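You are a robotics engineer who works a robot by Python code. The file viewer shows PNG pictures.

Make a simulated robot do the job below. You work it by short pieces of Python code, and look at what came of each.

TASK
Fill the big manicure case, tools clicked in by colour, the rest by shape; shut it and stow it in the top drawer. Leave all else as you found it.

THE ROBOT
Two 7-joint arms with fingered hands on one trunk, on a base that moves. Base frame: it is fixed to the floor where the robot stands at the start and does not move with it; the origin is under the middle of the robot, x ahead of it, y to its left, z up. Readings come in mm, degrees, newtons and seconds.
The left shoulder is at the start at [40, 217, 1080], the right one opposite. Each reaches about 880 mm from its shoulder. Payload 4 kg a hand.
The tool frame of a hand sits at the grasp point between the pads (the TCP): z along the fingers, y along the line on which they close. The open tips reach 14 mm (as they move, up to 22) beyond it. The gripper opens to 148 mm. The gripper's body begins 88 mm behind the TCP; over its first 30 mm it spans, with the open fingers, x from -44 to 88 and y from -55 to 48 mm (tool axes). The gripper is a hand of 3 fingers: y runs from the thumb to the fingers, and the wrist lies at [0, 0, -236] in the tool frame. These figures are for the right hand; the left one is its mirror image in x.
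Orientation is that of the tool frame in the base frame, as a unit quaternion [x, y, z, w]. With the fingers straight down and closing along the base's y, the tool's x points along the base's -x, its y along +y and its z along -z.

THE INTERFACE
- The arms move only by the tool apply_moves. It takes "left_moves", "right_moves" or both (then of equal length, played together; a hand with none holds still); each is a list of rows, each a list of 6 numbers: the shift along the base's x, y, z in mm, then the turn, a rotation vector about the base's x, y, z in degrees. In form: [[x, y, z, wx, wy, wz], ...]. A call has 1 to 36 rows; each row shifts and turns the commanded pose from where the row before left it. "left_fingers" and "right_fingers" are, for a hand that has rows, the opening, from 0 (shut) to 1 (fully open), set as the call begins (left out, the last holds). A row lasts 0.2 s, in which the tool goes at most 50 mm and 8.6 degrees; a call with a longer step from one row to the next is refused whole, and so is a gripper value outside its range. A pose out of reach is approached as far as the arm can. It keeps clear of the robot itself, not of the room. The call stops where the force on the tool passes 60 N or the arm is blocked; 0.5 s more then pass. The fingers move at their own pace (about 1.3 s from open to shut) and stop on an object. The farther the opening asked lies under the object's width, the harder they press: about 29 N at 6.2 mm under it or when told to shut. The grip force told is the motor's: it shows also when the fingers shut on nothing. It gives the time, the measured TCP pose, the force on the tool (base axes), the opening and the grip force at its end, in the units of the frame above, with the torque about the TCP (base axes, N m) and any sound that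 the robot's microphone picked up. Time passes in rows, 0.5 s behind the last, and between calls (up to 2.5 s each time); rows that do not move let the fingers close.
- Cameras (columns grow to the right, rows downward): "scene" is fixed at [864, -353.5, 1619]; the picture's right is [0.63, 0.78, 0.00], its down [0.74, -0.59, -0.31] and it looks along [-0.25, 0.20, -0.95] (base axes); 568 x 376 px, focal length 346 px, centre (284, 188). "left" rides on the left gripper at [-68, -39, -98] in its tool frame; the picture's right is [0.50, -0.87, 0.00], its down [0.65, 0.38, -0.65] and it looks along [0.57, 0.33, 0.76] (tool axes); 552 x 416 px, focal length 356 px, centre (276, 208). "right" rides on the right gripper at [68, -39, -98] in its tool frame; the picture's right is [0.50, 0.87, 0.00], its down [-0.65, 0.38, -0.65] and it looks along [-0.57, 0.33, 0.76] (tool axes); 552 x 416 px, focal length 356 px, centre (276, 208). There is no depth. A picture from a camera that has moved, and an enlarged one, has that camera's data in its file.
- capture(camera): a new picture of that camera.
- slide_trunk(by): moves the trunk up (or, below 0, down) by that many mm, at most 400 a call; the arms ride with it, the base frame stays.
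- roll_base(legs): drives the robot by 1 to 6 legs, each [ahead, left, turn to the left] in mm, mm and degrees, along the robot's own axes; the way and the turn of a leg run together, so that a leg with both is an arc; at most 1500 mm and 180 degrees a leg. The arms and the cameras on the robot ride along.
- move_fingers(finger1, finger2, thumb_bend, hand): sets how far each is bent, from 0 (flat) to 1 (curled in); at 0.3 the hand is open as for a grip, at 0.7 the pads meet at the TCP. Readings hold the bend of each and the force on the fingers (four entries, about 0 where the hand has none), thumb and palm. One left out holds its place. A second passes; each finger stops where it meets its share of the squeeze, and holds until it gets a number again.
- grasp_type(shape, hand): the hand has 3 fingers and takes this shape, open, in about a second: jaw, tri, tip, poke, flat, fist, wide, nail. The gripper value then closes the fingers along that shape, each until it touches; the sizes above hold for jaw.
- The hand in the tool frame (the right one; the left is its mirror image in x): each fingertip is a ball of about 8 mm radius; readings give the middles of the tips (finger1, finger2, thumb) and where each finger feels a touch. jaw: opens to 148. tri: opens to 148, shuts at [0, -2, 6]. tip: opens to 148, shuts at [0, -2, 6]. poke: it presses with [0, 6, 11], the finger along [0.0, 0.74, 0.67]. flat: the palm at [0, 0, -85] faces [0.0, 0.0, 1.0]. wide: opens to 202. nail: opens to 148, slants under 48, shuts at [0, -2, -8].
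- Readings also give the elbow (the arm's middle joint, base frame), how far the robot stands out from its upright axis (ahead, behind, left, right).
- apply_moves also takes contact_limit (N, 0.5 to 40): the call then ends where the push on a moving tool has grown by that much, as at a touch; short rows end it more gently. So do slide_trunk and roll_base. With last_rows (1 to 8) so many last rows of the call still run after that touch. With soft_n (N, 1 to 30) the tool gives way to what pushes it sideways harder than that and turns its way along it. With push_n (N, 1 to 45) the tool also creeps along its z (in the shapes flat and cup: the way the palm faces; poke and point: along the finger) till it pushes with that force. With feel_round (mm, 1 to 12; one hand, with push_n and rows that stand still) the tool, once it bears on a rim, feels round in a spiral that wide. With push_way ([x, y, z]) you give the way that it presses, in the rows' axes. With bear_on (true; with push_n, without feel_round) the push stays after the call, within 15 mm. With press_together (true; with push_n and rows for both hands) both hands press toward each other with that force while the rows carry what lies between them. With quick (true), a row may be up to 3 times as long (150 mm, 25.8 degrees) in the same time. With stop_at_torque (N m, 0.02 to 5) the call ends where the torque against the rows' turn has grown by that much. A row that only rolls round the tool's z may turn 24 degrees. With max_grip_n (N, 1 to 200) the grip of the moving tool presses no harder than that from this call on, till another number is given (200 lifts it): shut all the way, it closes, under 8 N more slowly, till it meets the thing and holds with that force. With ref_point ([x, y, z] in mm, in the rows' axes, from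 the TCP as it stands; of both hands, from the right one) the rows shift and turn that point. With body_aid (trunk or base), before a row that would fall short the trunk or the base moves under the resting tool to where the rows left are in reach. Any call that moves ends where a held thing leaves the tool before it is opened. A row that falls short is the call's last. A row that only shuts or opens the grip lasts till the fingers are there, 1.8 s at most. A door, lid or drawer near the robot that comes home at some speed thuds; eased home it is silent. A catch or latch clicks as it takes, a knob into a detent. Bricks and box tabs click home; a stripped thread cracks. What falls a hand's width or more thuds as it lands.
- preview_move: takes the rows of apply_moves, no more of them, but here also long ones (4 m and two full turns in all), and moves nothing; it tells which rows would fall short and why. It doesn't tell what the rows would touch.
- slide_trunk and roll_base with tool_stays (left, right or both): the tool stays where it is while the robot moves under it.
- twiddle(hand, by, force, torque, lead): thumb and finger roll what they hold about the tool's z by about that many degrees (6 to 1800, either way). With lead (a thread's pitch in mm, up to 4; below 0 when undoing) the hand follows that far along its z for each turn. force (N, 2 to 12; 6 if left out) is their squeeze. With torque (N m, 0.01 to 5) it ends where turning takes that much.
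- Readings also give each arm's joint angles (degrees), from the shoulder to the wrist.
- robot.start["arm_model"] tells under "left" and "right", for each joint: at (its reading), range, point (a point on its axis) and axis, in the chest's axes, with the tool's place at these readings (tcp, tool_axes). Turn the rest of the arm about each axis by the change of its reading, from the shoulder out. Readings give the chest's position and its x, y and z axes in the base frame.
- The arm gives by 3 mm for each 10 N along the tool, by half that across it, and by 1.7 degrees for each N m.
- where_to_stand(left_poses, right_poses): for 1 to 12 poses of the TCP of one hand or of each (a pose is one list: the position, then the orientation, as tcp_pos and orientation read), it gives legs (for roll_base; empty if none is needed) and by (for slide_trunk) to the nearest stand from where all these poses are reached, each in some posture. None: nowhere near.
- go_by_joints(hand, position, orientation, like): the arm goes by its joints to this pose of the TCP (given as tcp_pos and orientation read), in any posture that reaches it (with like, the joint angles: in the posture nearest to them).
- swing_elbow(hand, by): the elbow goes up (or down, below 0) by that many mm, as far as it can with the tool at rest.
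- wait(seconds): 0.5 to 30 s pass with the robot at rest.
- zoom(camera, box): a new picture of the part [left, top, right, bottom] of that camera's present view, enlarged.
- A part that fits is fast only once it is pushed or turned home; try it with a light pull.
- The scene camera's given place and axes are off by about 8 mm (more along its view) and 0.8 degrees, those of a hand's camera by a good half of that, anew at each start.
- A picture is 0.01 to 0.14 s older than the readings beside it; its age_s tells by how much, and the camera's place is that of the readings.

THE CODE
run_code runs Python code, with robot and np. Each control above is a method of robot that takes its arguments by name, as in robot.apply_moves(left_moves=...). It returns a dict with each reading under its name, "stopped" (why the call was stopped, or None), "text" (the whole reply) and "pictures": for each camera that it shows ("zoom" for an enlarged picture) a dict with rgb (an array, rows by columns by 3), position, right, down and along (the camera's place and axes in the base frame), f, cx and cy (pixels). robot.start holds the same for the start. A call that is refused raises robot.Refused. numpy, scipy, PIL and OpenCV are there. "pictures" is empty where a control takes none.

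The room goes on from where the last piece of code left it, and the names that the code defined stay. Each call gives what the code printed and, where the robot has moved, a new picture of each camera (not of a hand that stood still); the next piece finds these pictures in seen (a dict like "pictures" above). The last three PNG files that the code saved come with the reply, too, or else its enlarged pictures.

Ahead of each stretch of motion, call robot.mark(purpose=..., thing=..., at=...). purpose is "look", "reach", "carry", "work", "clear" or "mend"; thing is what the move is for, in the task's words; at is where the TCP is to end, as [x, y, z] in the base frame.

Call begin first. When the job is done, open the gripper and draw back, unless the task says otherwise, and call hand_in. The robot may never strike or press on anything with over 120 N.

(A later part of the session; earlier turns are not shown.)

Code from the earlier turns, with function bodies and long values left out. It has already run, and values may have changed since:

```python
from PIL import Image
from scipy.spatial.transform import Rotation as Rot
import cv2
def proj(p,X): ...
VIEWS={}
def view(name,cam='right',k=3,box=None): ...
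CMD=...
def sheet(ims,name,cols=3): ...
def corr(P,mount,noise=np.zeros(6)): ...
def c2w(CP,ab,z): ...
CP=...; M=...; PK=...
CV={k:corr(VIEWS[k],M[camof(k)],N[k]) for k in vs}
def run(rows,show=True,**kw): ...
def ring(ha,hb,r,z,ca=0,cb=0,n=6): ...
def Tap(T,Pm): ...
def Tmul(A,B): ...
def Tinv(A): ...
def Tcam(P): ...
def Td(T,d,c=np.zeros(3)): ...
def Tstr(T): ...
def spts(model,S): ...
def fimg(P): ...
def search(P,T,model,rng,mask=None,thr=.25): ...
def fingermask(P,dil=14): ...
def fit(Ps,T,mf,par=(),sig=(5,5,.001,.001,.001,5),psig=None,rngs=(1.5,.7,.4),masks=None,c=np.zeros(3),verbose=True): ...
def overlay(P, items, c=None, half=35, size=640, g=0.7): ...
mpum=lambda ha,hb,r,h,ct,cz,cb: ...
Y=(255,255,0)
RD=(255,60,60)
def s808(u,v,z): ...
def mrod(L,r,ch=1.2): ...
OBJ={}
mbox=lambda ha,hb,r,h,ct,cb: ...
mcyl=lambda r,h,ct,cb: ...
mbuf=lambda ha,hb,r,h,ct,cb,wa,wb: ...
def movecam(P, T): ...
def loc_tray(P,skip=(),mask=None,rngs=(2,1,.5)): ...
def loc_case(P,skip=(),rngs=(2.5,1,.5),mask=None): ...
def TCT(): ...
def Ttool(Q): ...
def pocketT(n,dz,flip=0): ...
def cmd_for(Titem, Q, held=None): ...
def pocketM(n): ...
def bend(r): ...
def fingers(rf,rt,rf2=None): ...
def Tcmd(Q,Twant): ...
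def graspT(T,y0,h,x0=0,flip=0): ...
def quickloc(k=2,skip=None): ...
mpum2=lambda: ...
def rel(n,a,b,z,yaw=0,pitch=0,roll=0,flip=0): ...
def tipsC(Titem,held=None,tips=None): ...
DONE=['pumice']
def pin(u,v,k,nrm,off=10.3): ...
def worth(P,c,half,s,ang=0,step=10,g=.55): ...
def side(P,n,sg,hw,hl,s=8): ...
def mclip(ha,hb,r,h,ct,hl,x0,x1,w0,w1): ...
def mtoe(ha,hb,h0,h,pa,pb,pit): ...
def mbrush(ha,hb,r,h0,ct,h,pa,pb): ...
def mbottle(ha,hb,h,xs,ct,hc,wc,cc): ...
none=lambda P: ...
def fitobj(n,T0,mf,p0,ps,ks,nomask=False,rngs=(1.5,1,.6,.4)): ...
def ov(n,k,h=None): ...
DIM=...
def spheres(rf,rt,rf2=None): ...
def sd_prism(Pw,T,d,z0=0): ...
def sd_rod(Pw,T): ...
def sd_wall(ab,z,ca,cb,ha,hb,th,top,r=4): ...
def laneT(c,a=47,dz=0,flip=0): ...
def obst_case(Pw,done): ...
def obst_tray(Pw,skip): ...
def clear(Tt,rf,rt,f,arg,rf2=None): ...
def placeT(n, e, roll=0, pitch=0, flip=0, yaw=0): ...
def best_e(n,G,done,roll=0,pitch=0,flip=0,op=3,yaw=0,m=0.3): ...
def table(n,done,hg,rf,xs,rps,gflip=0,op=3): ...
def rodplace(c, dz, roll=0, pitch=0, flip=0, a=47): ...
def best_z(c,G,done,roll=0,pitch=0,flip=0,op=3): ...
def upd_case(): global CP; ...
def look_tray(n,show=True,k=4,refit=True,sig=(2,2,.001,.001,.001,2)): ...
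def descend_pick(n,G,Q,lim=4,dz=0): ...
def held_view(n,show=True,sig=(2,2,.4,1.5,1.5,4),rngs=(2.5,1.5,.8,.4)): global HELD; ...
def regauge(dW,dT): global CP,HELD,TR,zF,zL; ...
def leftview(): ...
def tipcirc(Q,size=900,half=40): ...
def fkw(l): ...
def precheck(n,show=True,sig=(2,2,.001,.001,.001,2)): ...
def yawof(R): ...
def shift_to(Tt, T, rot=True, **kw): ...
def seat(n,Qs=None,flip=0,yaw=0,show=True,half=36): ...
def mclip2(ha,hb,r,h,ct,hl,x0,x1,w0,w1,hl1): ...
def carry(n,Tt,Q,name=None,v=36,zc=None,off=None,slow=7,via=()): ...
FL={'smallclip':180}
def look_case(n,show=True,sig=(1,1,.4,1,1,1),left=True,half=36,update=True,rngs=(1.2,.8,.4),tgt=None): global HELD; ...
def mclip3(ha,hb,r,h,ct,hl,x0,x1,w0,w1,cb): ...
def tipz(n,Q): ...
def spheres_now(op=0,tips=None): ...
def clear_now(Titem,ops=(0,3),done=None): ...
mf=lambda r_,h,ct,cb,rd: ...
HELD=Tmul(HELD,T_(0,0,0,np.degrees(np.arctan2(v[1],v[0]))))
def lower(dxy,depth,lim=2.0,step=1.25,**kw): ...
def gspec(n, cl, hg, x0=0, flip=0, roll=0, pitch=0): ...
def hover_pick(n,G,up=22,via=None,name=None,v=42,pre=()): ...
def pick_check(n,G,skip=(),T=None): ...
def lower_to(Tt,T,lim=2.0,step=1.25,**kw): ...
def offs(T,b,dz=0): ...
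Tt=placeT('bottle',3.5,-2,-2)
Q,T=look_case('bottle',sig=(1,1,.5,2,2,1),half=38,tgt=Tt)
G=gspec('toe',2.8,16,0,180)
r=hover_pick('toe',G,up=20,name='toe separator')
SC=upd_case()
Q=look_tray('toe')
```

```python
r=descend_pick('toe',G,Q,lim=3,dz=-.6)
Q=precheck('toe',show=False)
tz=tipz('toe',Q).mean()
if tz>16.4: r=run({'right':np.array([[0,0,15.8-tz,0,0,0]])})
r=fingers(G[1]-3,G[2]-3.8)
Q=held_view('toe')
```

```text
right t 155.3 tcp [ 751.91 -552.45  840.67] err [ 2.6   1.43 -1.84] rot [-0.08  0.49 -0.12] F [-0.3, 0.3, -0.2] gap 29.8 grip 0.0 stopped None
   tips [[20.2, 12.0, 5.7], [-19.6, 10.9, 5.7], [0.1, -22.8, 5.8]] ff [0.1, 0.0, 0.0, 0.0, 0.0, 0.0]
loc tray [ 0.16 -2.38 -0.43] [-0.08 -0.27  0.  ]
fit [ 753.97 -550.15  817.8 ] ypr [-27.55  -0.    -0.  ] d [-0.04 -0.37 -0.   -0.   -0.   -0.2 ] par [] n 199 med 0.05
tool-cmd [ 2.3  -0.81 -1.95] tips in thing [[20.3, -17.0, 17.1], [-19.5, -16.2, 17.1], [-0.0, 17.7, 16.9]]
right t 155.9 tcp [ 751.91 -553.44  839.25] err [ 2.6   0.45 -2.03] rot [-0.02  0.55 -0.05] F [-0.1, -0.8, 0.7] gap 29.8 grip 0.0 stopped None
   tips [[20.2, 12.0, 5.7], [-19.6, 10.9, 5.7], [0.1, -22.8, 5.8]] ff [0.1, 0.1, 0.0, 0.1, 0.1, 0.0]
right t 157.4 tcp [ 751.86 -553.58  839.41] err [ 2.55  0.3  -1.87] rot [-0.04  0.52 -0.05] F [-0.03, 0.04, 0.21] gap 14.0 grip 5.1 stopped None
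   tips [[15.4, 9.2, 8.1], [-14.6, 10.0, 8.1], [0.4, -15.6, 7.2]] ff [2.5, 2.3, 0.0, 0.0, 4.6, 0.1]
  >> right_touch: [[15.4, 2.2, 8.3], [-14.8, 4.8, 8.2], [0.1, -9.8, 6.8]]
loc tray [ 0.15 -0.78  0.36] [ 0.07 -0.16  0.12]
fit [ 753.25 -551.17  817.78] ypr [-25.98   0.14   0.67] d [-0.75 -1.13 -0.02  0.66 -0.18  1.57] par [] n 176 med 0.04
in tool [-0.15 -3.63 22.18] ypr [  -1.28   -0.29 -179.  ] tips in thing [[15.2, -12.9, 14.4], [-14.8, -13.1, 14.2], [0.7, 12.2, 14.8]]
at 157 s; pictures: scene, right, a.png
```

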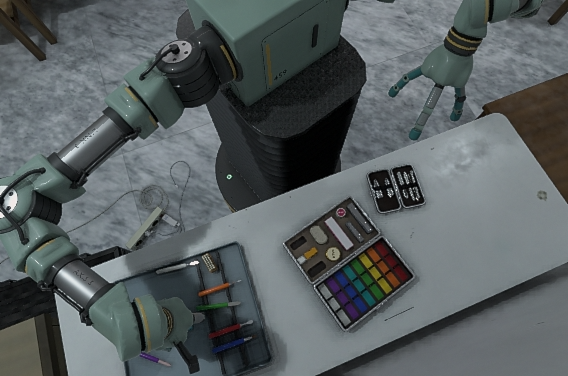

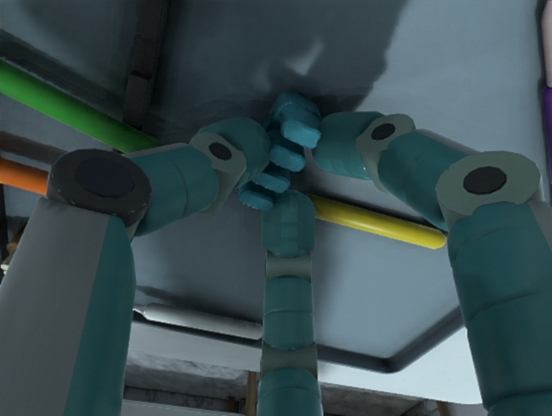

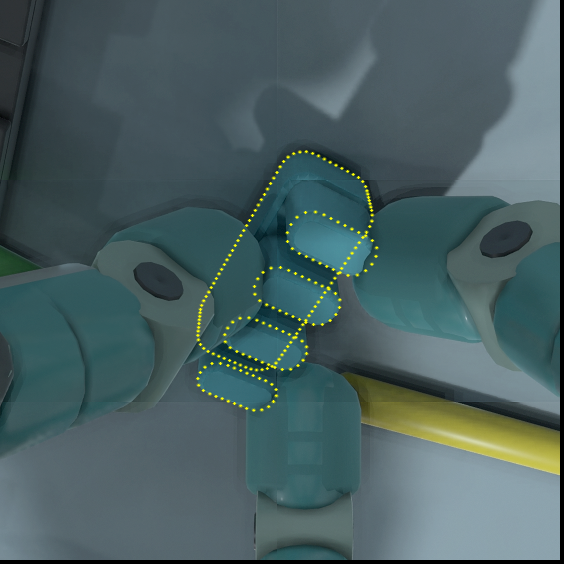

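```python
FL['toe']=180
def best_tilt(n,rolls,pitches,flip=0,m=0.0,ops=(0,2.5)):
    out=[]
    for ro in rolls:
        for pi in pitches:
            for e in np.arange(6,-5,-.5):
                c=clear_now(placeT(n,e,ro,pi,flip),ops)
                if min(c)[0]>=m: out.append((float(e),ro,pi,min(c)[1]));break
    return sorted(out,key=lambda x:-(x[0]-.05*np.hypot(x[1],x[2])))
print(best_tilt('toe',(-8,-11,-14,-17),(-6,0,6),180)[:8])
Tt=placeT('toe',-3.5,-13,0,180)
r=carry('toe',Tt,Q,'toe separator',off=np.array([2.6,-1.4,-4.4]))
if not r['stopped']: Q,T=look_case('toe',sig=(1.5,1.5,1,4,2,2),rngs=(1.5,1,.6,.4),half=34,tgt=Tt)
```

```text
[(5.0, -14, -6, 'wall'), (4.5, -14, 0, 'wall'), (4.5, -14, 6, 'wall'), (4.5, -17, -6, 'bottle'), (4.5, -17, 6, 'bottle'), (3.0, -11, -6, 'wall'), (3.0, -17, 0, 'bottle'), (2.5, -11, 0, 'wall')]
right t 161.8 tcp [ 774.51 -253.6   852.11] err [ 1.69 -0.27 -3.38] rot [ 0.59  0.06 -0.37] F [0.6, -1.3, 0.6] gap 12.8 grip 4.6 stopped None
   tips [[15.2, 6.8, 8.0], [-14.6, 10.0, 8.1], [-0.6, -16.3, 6.3]] ff [1.7, 2.8, 0.0, 0.1, 4.9, 0.1]
  >> right_touch: [[17.1, 0.6, 8.1], [-14.0, 3.8, 7.1], [-0.7, -10.7, 6.9]]
loc case [ 1.41 -1.5  -1.42] [ 0.08  0.04 -0.02] n 61 med 0.01
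tool-cmd [ 3.13 -1.9  -4.92]
loc case [ 0.08  0.9  -0.25] [ 0.06 -0.05  0.08] n 626 med 0.11
carried [0.47 0.7  4.73] ypr [ -0.06  -0.01 -12.66] 
seen    [1.22 1.05 4.7 ] ypr [  1.51   0.33 -11.58]
target  [0.   0.   5.27] ypr [  0.   0. -13.]
at 162 s; pictures: scene, right, a.png
```

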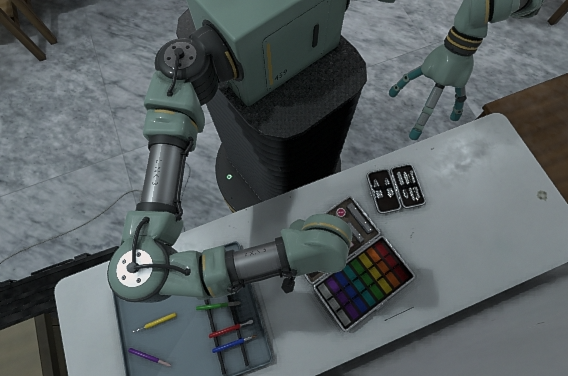

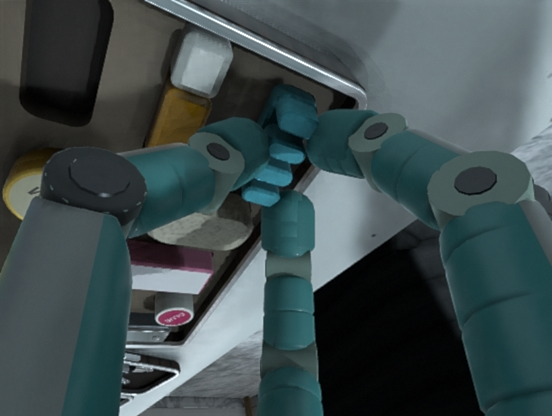

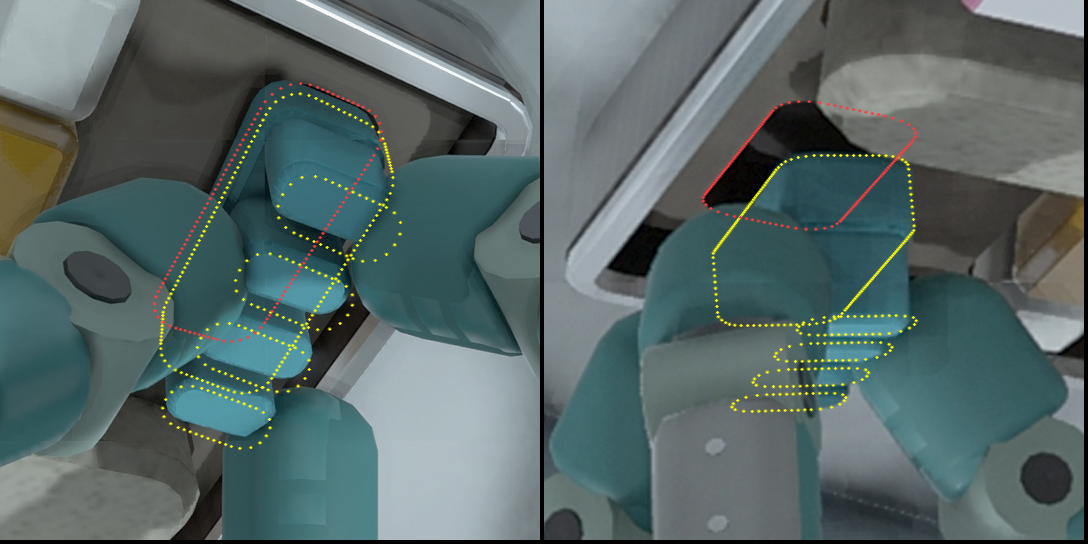

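```python
import inspect
o=OBJ['toe'];print(o.get('par'), type(o['m']), len(o['m']))
P=view('h',k=4);Q=loc_case(corr(P,M['r']),skip=DONE+['toe'],rngs=(4,2,1,.5));L=leftview()
T0=Tmul(Ttool(Q),HELD)
sheet([overlay(Q,[],Tap(T0,[0,0,8]),36,700),overlay(L,[],Tap(T0,[0,0,8]),36,700)],'a.png',2)
sheet([overlay(Q,[(T0,o['m'],Y)],Tap(T0,[0,0,8]),36,700),overlay(L,[(T0,o['m'],Y)],Tap(T0,[0,0,8]),36,700)],'b.png',2)
```

```text
[19.21  7.86  9.   20.56  3.5   6.9  10.25] <class 'list'> 5
loc case [ 1.4  -1.51 -1.41] [ 0.08  0.04 -0.02] n 61 med 0.01
loc case [ 0.08  0.89 -0.27] [ 0.06 -0.04  0.08] n 620 med 0.10
at 162 s; pictures: a.png, b.png
```

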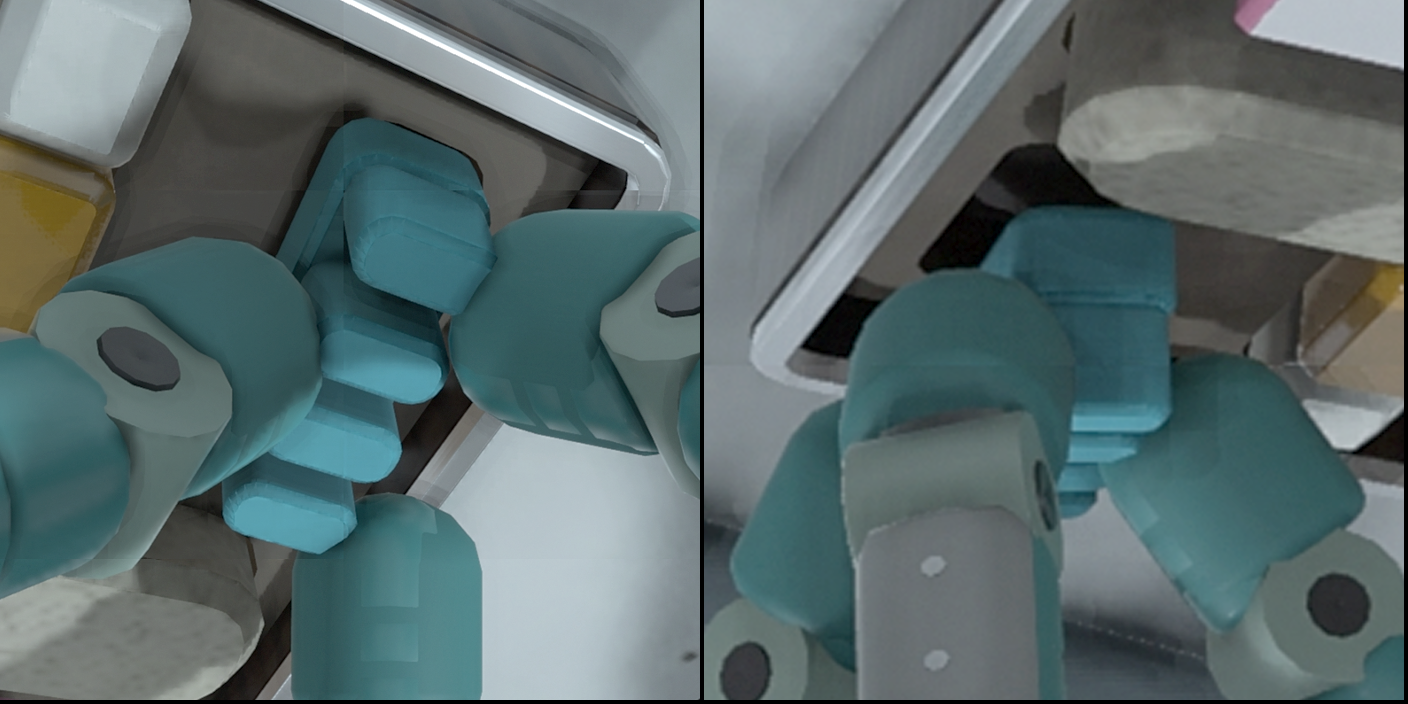

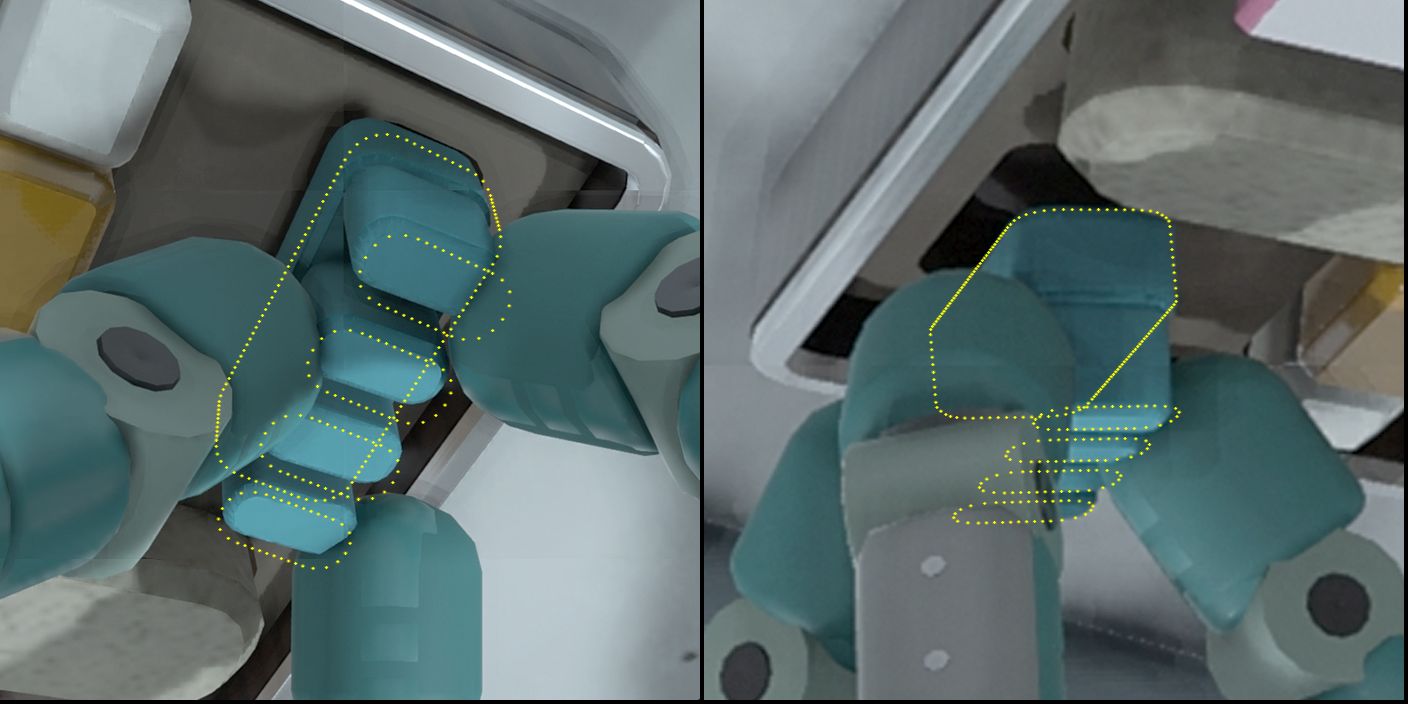

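```python
print(o['m'][0], M['r'])
it=[(pocketT(n,-7.5,FL.get(n,0)),OBJ[n]['m'],Y) for n in DONE]+[(pocketT('brush',0),pocketM('brush'),RD)]
sheet([overlay(Q,it,c2w(CP,[-70,-30],825)[0],85,1100)],'a.png',1)
```

```text
('hull', array([[ 18.81,   3.86,   0.  ],
       [ 18.69,   4.79,   0.  ],
       [ 18.33,   5.66,   0.  ],
       [ 17.75,   6.4 ,   0.  ],
       [ 17.01,   6.98,   0.  ],
       [ 16.14,   7.34,   0.  ],
       [ 15.21,   7.46,   0.  ],
       [-15.21,   7.46,   0.  ],
       [-16.14,   7.34,   0.  ],
       [-17.01,   6.98,   0.  ],
       [-17.75,   6.4 ,   0.  ],
       [-18.33,   5.66,   0.  ],
       [-18.69,   4.79,   0.  ],
       [-18.81,   3.86,   0.  ],
       [-18.81,  -3.86,   0.  ],
       [-18.69,  -4.79,   0.  ],
       [-18.33,  -5.66,   0.  ],
       [-17.75,  -6.4 ,   0.  ],
       [-17.01,  -6.98,   0.  ],
       [-16.14,  -7.34,   0.  ],
       [-15.21,  -7.46,   0.  ],
       [ 15.21,  -7.46,   0.  ],
       [ 16.14,  -7.34,   0.  ],
       [ 17.01,  -6.98,   0.  ],
       [ 17.75,  -6.4 ,   0.  ],
       [ 18.33,  -5.66,   0.  ],
       [ 18.69,  -4.79,   0.  ],
       [ 18.81,  -3.86,   0.  ],
       [ 19.21,   3.86,   0.4 ],
       [ 19.07,   4.89,   0.4 ],
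       [ 18.67,   5.86,   0.4 ],
       [ 18.04,   6.69,   0.4 ],
       [ 17.21,   7.32,   0.4 ],
       [ 16.24,   7.72,   0.4 ],
       [ 15.21,   7.86,   0.4 ],
       [-15.21,   7.86,   0.4 ],
       [-16.24,   7.72,   0.4 ],
       [-17.21,   7.32,   0.4 ],
       [-18.04,   6.69,   0.4 ],
       [-18.67,   5.86,   0.4 ],
       [-19.07,   4.89,   0.4 ],
       [-19.21,   3.86,   0.4 ],
       [-19.21,  -3.86,   0.4 ],
       [-19.07,  -4.89,   0.4 ],
       [-18.67,  -5.86,   0.4 ],
       [-18.04,  -6.69,   0.4 ],
       [-17.21,  -7.32,   0.4 ],
       [-16.24,  -7.72,   0.4 ],
       [-15.21,  -7.86,   0.4 ],
       [ 15.21,  -7.86,   0.4 ],
       [ 16.24,  -7.72,   0.4 ],
       [ 17.21,  -7.32,   0.4 ],
       [ 18.04,  -6.69,   0.4 ],
       [ 18.67,  -5.86,   0.4 ],
       [ 19.07,  -4.89,   0.4 ],
       [ 19.21,  -3.86,   0.4 ],
       [ 19.21,   3.86,   8.4 ],
       [ 19.07,   4.89,   8.4 ],
       [ 18.67,   5.86,   8.4 ],
       [ 18.04,   6.69,   8.4 ],
       [ 17.21,   7.32,   8.4 ],
       [ 16.24,   7.72,   8.4 ],
       [ 15.21,   7.86,   8.4 ],
       [-15.21,   7.86,   8.4 ],
       [-16.24,   7.72,   8.4 ],
       [-17.21,   7.32,   8.4 ],
       [-18.04,   6.69,   8.4 ],
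       [-18.67,   5.86,   8.4 ],
       [-19.07,   4.89,   8.4 ],
       [-19.21,   3.86,   8.4 ],
       [-19.21,  -3.86,   8.4 ],
       [-19.07,  -4.89,   8.4 ],
       [-18.67,  -5.86,   8.4 ],
       [-18.04,  -6.69,   8.4 ],
       [-17.21,  -7.32,   8.4 ],
       [-16.24,  -7.72,   8.4 ],
       [-15.21,  -7.86,   8.4 ],
       [ 15.21,  -7.86,   8.4 ],
       [ 16.24,  -7.72,   8.4 ],
       [ 17.21,  -7.32,   8.4 ],
       [ 18.04,  -6.69,   8.4 ],
       [ 18.67,  -5.86,   8.4 ],
       [ 19.07,  -4.89,   8.4 ],
       [ 19.21,  -3.86,   8.4 ],
       [ 18.61,   3.86,   9.  ],
       [ 18.49,   4.74,   9.  ],
       [ 18.15,   5.56,   9.  ],
       [ 17.61,   6.26,   9.  ],
       [ 16.91,   6.8 ,   9.  ],
       [ 16.09,   7.14,   9.  ],
       [ 15.21,   7.26,   9.  ],
       [-15.21,   7.26,   9.  ],
       [-16.09,   7.14,   9.  ],
       [-16.91,   6.8 ,   9.  ],
       [-17.61,   6.26,   9.  ],
       [-18.15,   5.56,   9.  ],
       [-18.49,   4.74,   9.  ],
       [-18.61,   3.86,   9.  ],
       [-18.61,  -3.86,   9.  ],
       [-18.49,  -4.74,   9.  ],
       [-18.15,  -5.56,   9.  ],
       [-17.61,  -6.26,   9.  ],
       [-16.91,  -6.8 ,   9.  ],
       [-16.09,  -7.14,   9.  ],
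       [-15.21,  -7.26,   9.  ],
       [ 15.21,  -7.26,   9.  ],
       [ 16.09,  -7.14,   9.  ],
       [ 16.91,  -6.8 ,   9.  ],
       [ 17.61,  -6.26,   9.  ],
       [ 18.15,  -5.56,   9.  ],
       [ 18.49,  -4.74,   9.  ],
       [ 18.61,  -3.86,   9.  ]])) [-3.41  5.02  6.27 -0.14 -0.16  0.  ]
at 162 s; pictures: a.png
```

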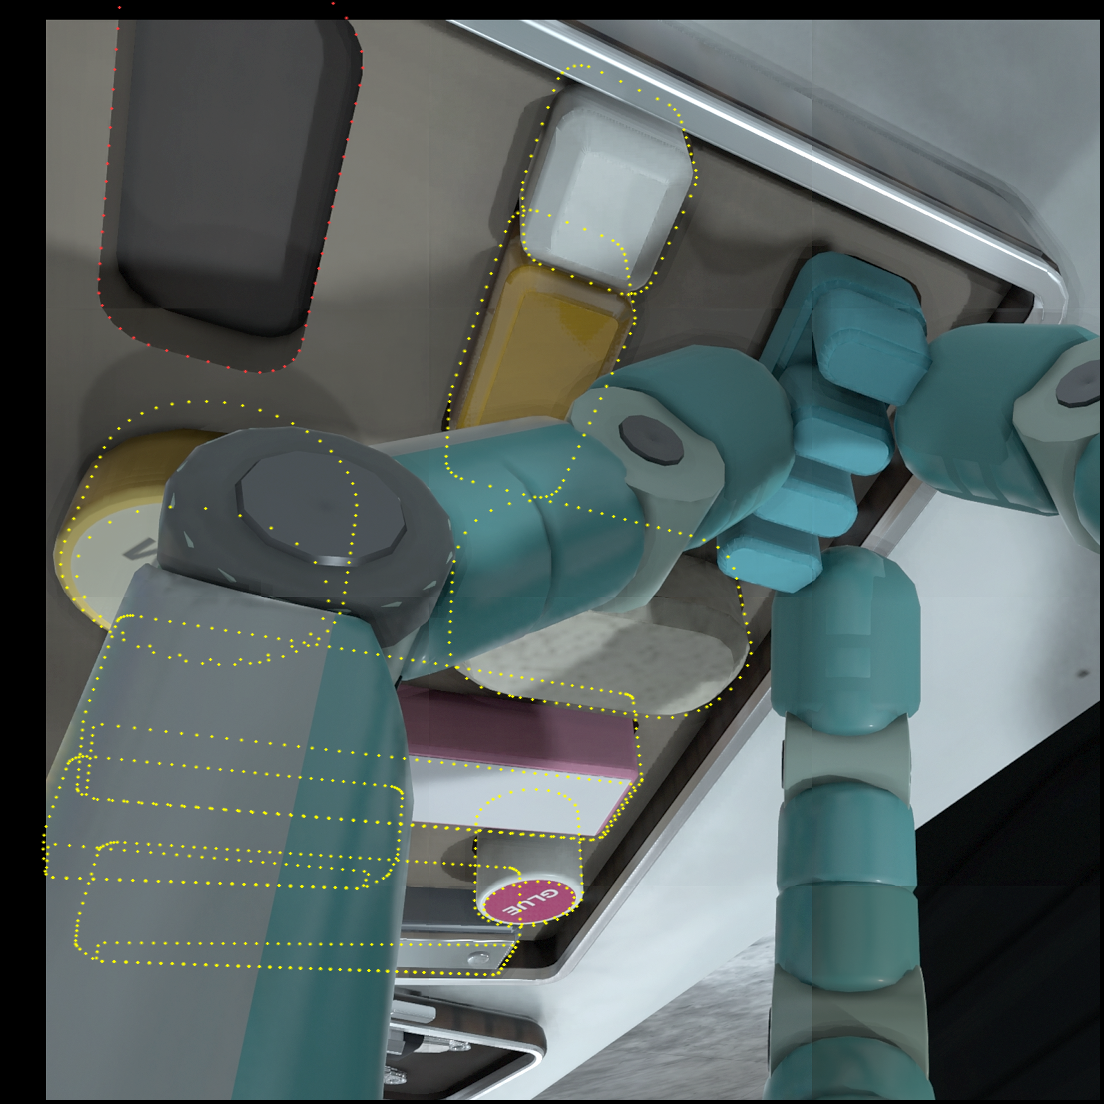

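```python
ref=pocketT('toe',0,180)
print([ (k,V.min(0).round(1).tolist(),V.max(0).round(1).tolist()) for k,V in o['m']])
def score(Ps,T,m,masks=None):
    s=0
    for i,P in enumerate(Ps):
        S,f,n,sc=search(P,T,m,.35,None if masks is None else masks[i]);s+=len(S)
    return s
res=[]
for dx,dy,dz,yw,rl in [(2,0,0,0,0),(2,0,-1,-3,0),(2,-1,-1,3,0),(1,-1,-1,0,3),(3,-1,-2,0,0),(2,-1,-2,-4,3),(2,0,0,0,-3)]:
    Ti=Tmul(T0,(np.array([dx,dy,dz],float),Rot.from_euler('ZX',[yw,rl],degrees=True)))
    T,_=fit([Q,L],Ti,lambda:o['m'],masks=[none(Q),none(L)],sig=(3,3,3,5,5,5),rngs=(1.5,1,.6,.4),c=np.array([0,0,10.]),verbose=False)
    res.append((score([Q,L],T,o['m']),T));print(res[-1][0],Tstr(Tmul(Tinv(ref),T)))
T=max(res,key=lambda r:r[0])[1]
sheet([overlay(P_,[(T,o['m'],Y),(ref,pocketM('toe'),RD)],Tap(T,[0,0,8]),30,700) for P_ in (Q,L)],'a.png',2)
```

```text
[('hull', [-19.2, -7.9, 0.0], [19.2, 7.9, 9.0]), ('loop', [-18.9, -6.9, 20.1], [-11.9, 6.9, 20.1]), ('loop', [-8.6, -6.9, 20.1], [-1.6, 6.9, 20.1]), ('loop', [1.6, -6.9, 20.1], [8.6, 6.9, 20.1]), ('loop', [11.9, -6.9, 20.1], [18.9, 6.9, 20.1])]
274 [2.69 1.3  4.28] ypr [  0.17  -0.4  -10.22]
280 [2.45 1.58 4.05] ypr [ 0.97  0.33 -8.69]
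269 [2.65 0.02 4.43] ypr [  5.06   1.01 -13.78]
268 [2.49 0.36 4.3 ] ypr [  3.5    0.91 -11.72]
205 [ 4.36 -0.06  3.05] ypr [  0.41   1.5  -13.06]
274 [2.2  1.29 3.94] ypr [-0.69  0.71 -7.28]
291 [2.39 1.73 4.02] ypr [ 2.53  0.77 -9.73]
at 162 s; pictures: a.png
```

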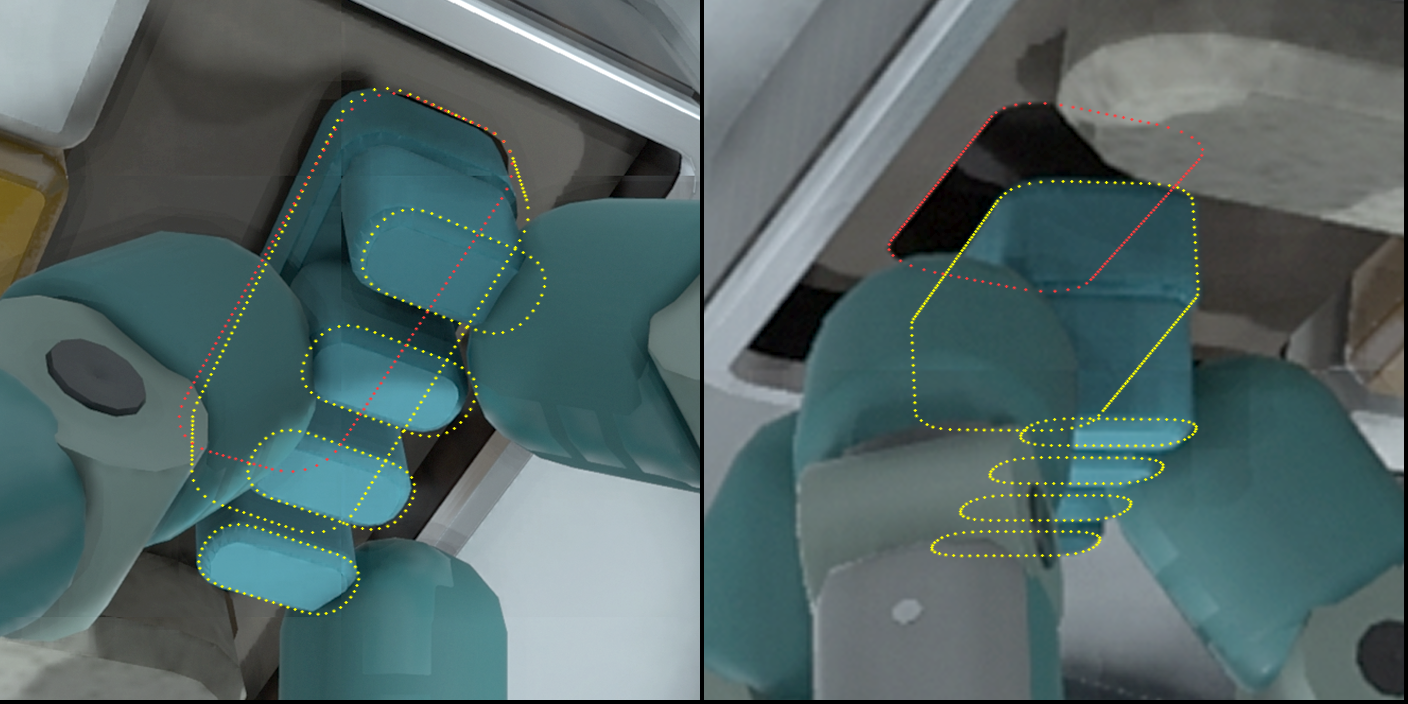

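```python
print(list(VIEWS.keys()), list(CV.keys()))
Qg=loc_tray(corr(VIEWS['g'],M['r']),skip=['toe'])
ims=[overlay(Qg,[(o['T'],o['m'],Y)],Tap(o['T'],[0,0,8]),30,600)]
for k in CV:
    uv=proj(CV[k],o['T'][0]);h,w=CV[k]['rgb'].shape[:2]
    if 50<uv[0]<w-50 and 50<uv[1]<h-50 and np.linalg.norm(CV[k]['position']-o['T'][0])<400: print(k,np.linalg.norm(CV[k]['position']-o['T'][0]));ims.append(overlay(CV[k],[(o['T'],o['m'],Y)],Tap(o['T'],[0,0,8]),30,600))
sheet(ims[:4],'a.png',2)
```

```text
['v1', 'l1', 'v0', 'v2', 'l2', 's', 'v3', 'v4', 'g1', 'h1', 'l3', 'g2', 'g3', 'lx', 'h2', 'q', 't', 'g', 'h'] ['s', 'v0', 'v1', 'v2', 'v3', 'l2', 'v4', 'g1', 't5', 't6', 't7', 't8']
loc tray [ 0.15 -0.78  0.36] [ 0.07 -0.16  0.12]
v2 253.5590466389955
v3 208.4686748608839
v4 194.62642822457104
g1 173.4215139293954
t5 215.69204540874443
t6 175.3623854580308
t7 216.96508461083727
at 162 s; pictures: a.png
```

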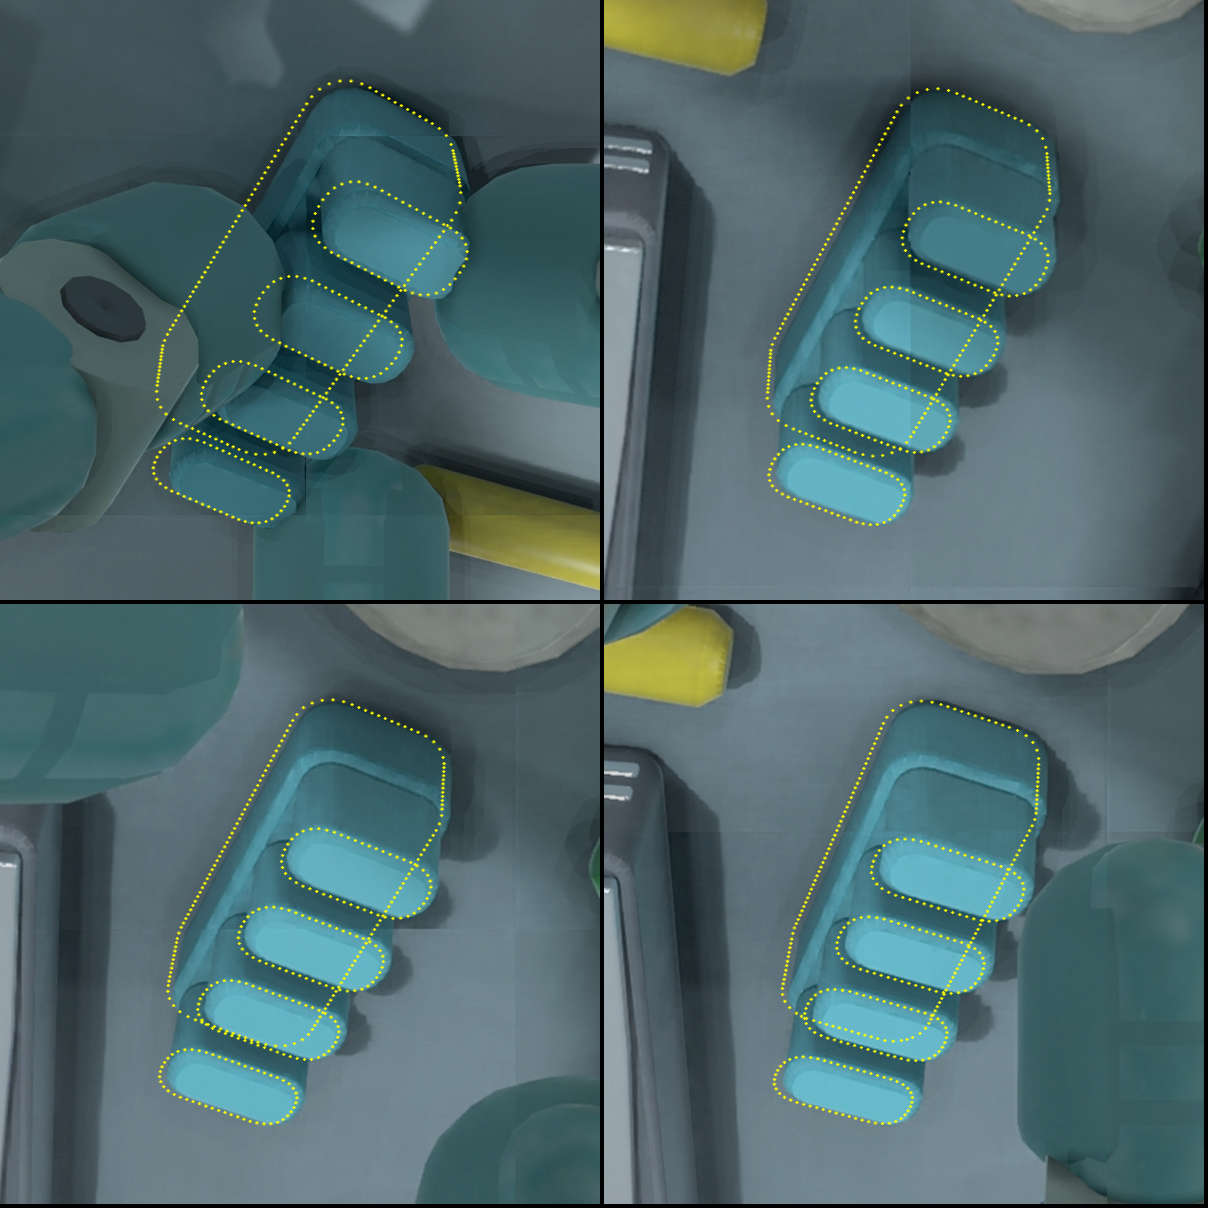

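```python
def toeM2(ha,hb,h,H,pa,pb,pp,r2):
    base=np.vstack([ring(ha-.4,hb-.4,3.6,0),ring(ha,hb,4,.4),ring(ha,hb,4,h-.6),ring(ha-.6,hb-.6,3.4,h)])
    return [('hull',base)]+[('loop',ring(pa,pb,r2,H,ca=(i-1.5)*pp)) for i in range(4)]
ks=['v2','v3','v4','g1','t6']
Tt_,p=fit([CV[k] for k in ks],o['T'],toeM2,[19.21,7.86,9,20.56,2.5,5.7,10.25,2.2],sig=(2,2,.5,.001,.001,2),psig=[.3,.3,.5,.5,.5,.5,.3,.5],rngs=(.6,.5,.4,.3),masks=[none(CV[k]) for k in ks])
m2=toeM2(*p)
sheet([overlay(CV[k],[(Tt_,m2,Y)],Tap(Tt_,[0,0,8]),30,600) for k in ('v3','g1')],'b.png',2)
res=[]
rs=np.random.RandomState(0)
for k in range(14):
    Ti=Td(T,rs.randn(6)*[.7,.7,.7,2,2,2]*(k>0),np.array([0,0,10.]))
    Tk,_=fit([Q,L],Ti,lambda:m2,masks=[none(Q),none(L)],sig=(3,3,3,5,5,5),rngs=(1,.6,.4),c=np.array([0,0,10.]),verbose=False)
    res.append((score([Q,L],Tk,m2),Tk));print(res[-1][0],Tstr(Tmul(Tinv(ref),Tk)))
T=max(res,key=lambda r:r[0])[1]
sheet([overlay(P_,[(T,m2,Y),(ref,pocketM('toe'),RD)],Tap(T,[0,0,8]),30,700) for P_ in (Q,L)],'a.png',2)
```

```text
fit [ 754.24 -549.84  817.4 ] ypr [-27.35  -0.    -0.  ] d [ 0.27  0.31 -0.4  -0.   -0.    0.2 ] par [19.47  7.54  9.09 20.92  2.55  6.69 10.25  2.55] n 977 med 0.04
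355 [1.8  1.8  3.71] ypr [  2.63   1.4  -10.15]
357 [1.79 2.25 3.67] ypr [ 4.92  1.78 -9.78]
338 [1.89 1.66 3.82] ypr [  3.72   1.54 -11.72]
288 [2.75 2.39 2.46] ypr [ 3.3   1.44 -7.8 ]
326 [2.73 2.88 4.2 ] ypr [ 4.67 -0.17 -9.71]
317 [1.97 2.01 3.37] ypr [ 3.54  0.08 -9.91]
341 [1.75 2.58 3.59] ypr [ 3.87  1.64 -8.74]
317 [1.93 0.49 3.99] ypr [  3.41   1.45 -10.85]
287 [3.   1.03 3.48] ypr [  0.21   1.04 -10.73]
335 [1.74 1.76 3.7 ] ypr [ 2.67  1.57 -9.29]
291 [2.9  1.15 3.81] ypr [  0.12  -1.98 -11.22]
332 [1.91 0.65 3.99] ypr [  3.28   1.47 -11.57]
322 [2.52 2.86 3.99] ypr [ 4.28 -0.12 -8.51]
335 [1.51 1.42 3.5 ] ypr [  1.56   2.47 -11.22]
at 162 s; pictures: b.png, a.png
```

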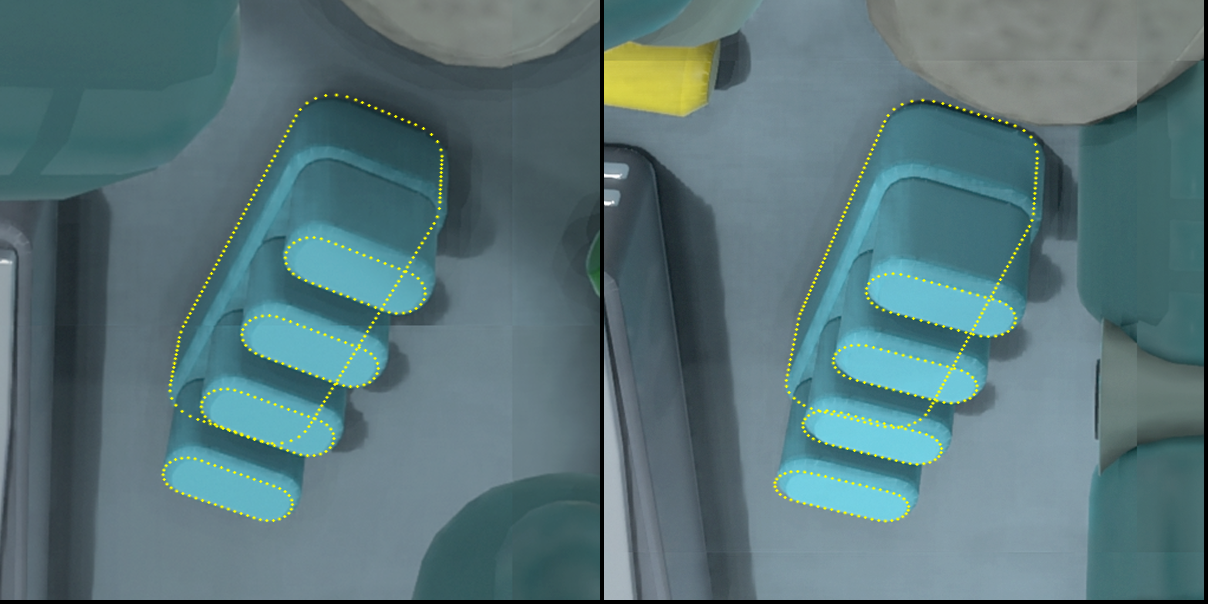

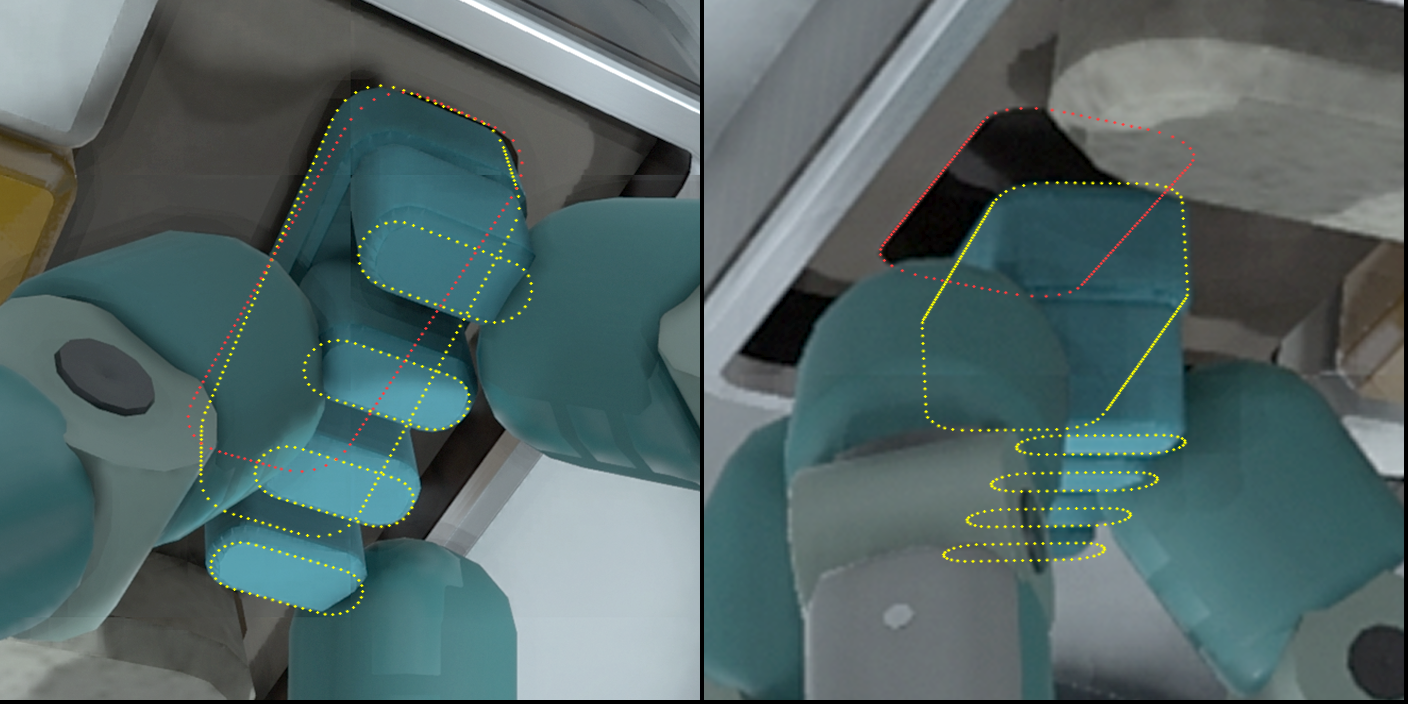

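```python
cc=Tap(T,[0,0,8])
def ovl(P,items,c,half,size,g=.6):
    im=overlay(P,items,c,half,size,g)
    for v in range(0,size,100):
        cv2.line(im,(v,0),(v,12),(255,255,255),1);cv2.putText(im,str(v),(v+2,24),0,.4,(255,255,255),1)
        cv2.line(im,(0,v),(12,v),(255,255,255),1);cv2.putText(im,str(v),(14,v+5),0,.4,(255,255,255),1)
    return im
def unovl(P,c,half,size,q):
    uv=proj(P,c);sc=P['f']/np.linalg.norm(c-P['position']);k=size/(2*half*sc)
    return (np.array(q,float)-size/2+.5)/k+uv
Image.fromarray(ovl(Q,[],cc,26,1000)).save('a.png');Image.fromarray(ovl(L,[],cc,22,1000)).save('b.png')
Image.fromarray(ovl(CV['g1'],[],Tap(o['T'],[0,0,10]),26,1000)).save('c.png')
```

```text
at 162 s; pictures: a.png, b.png, c.png
```

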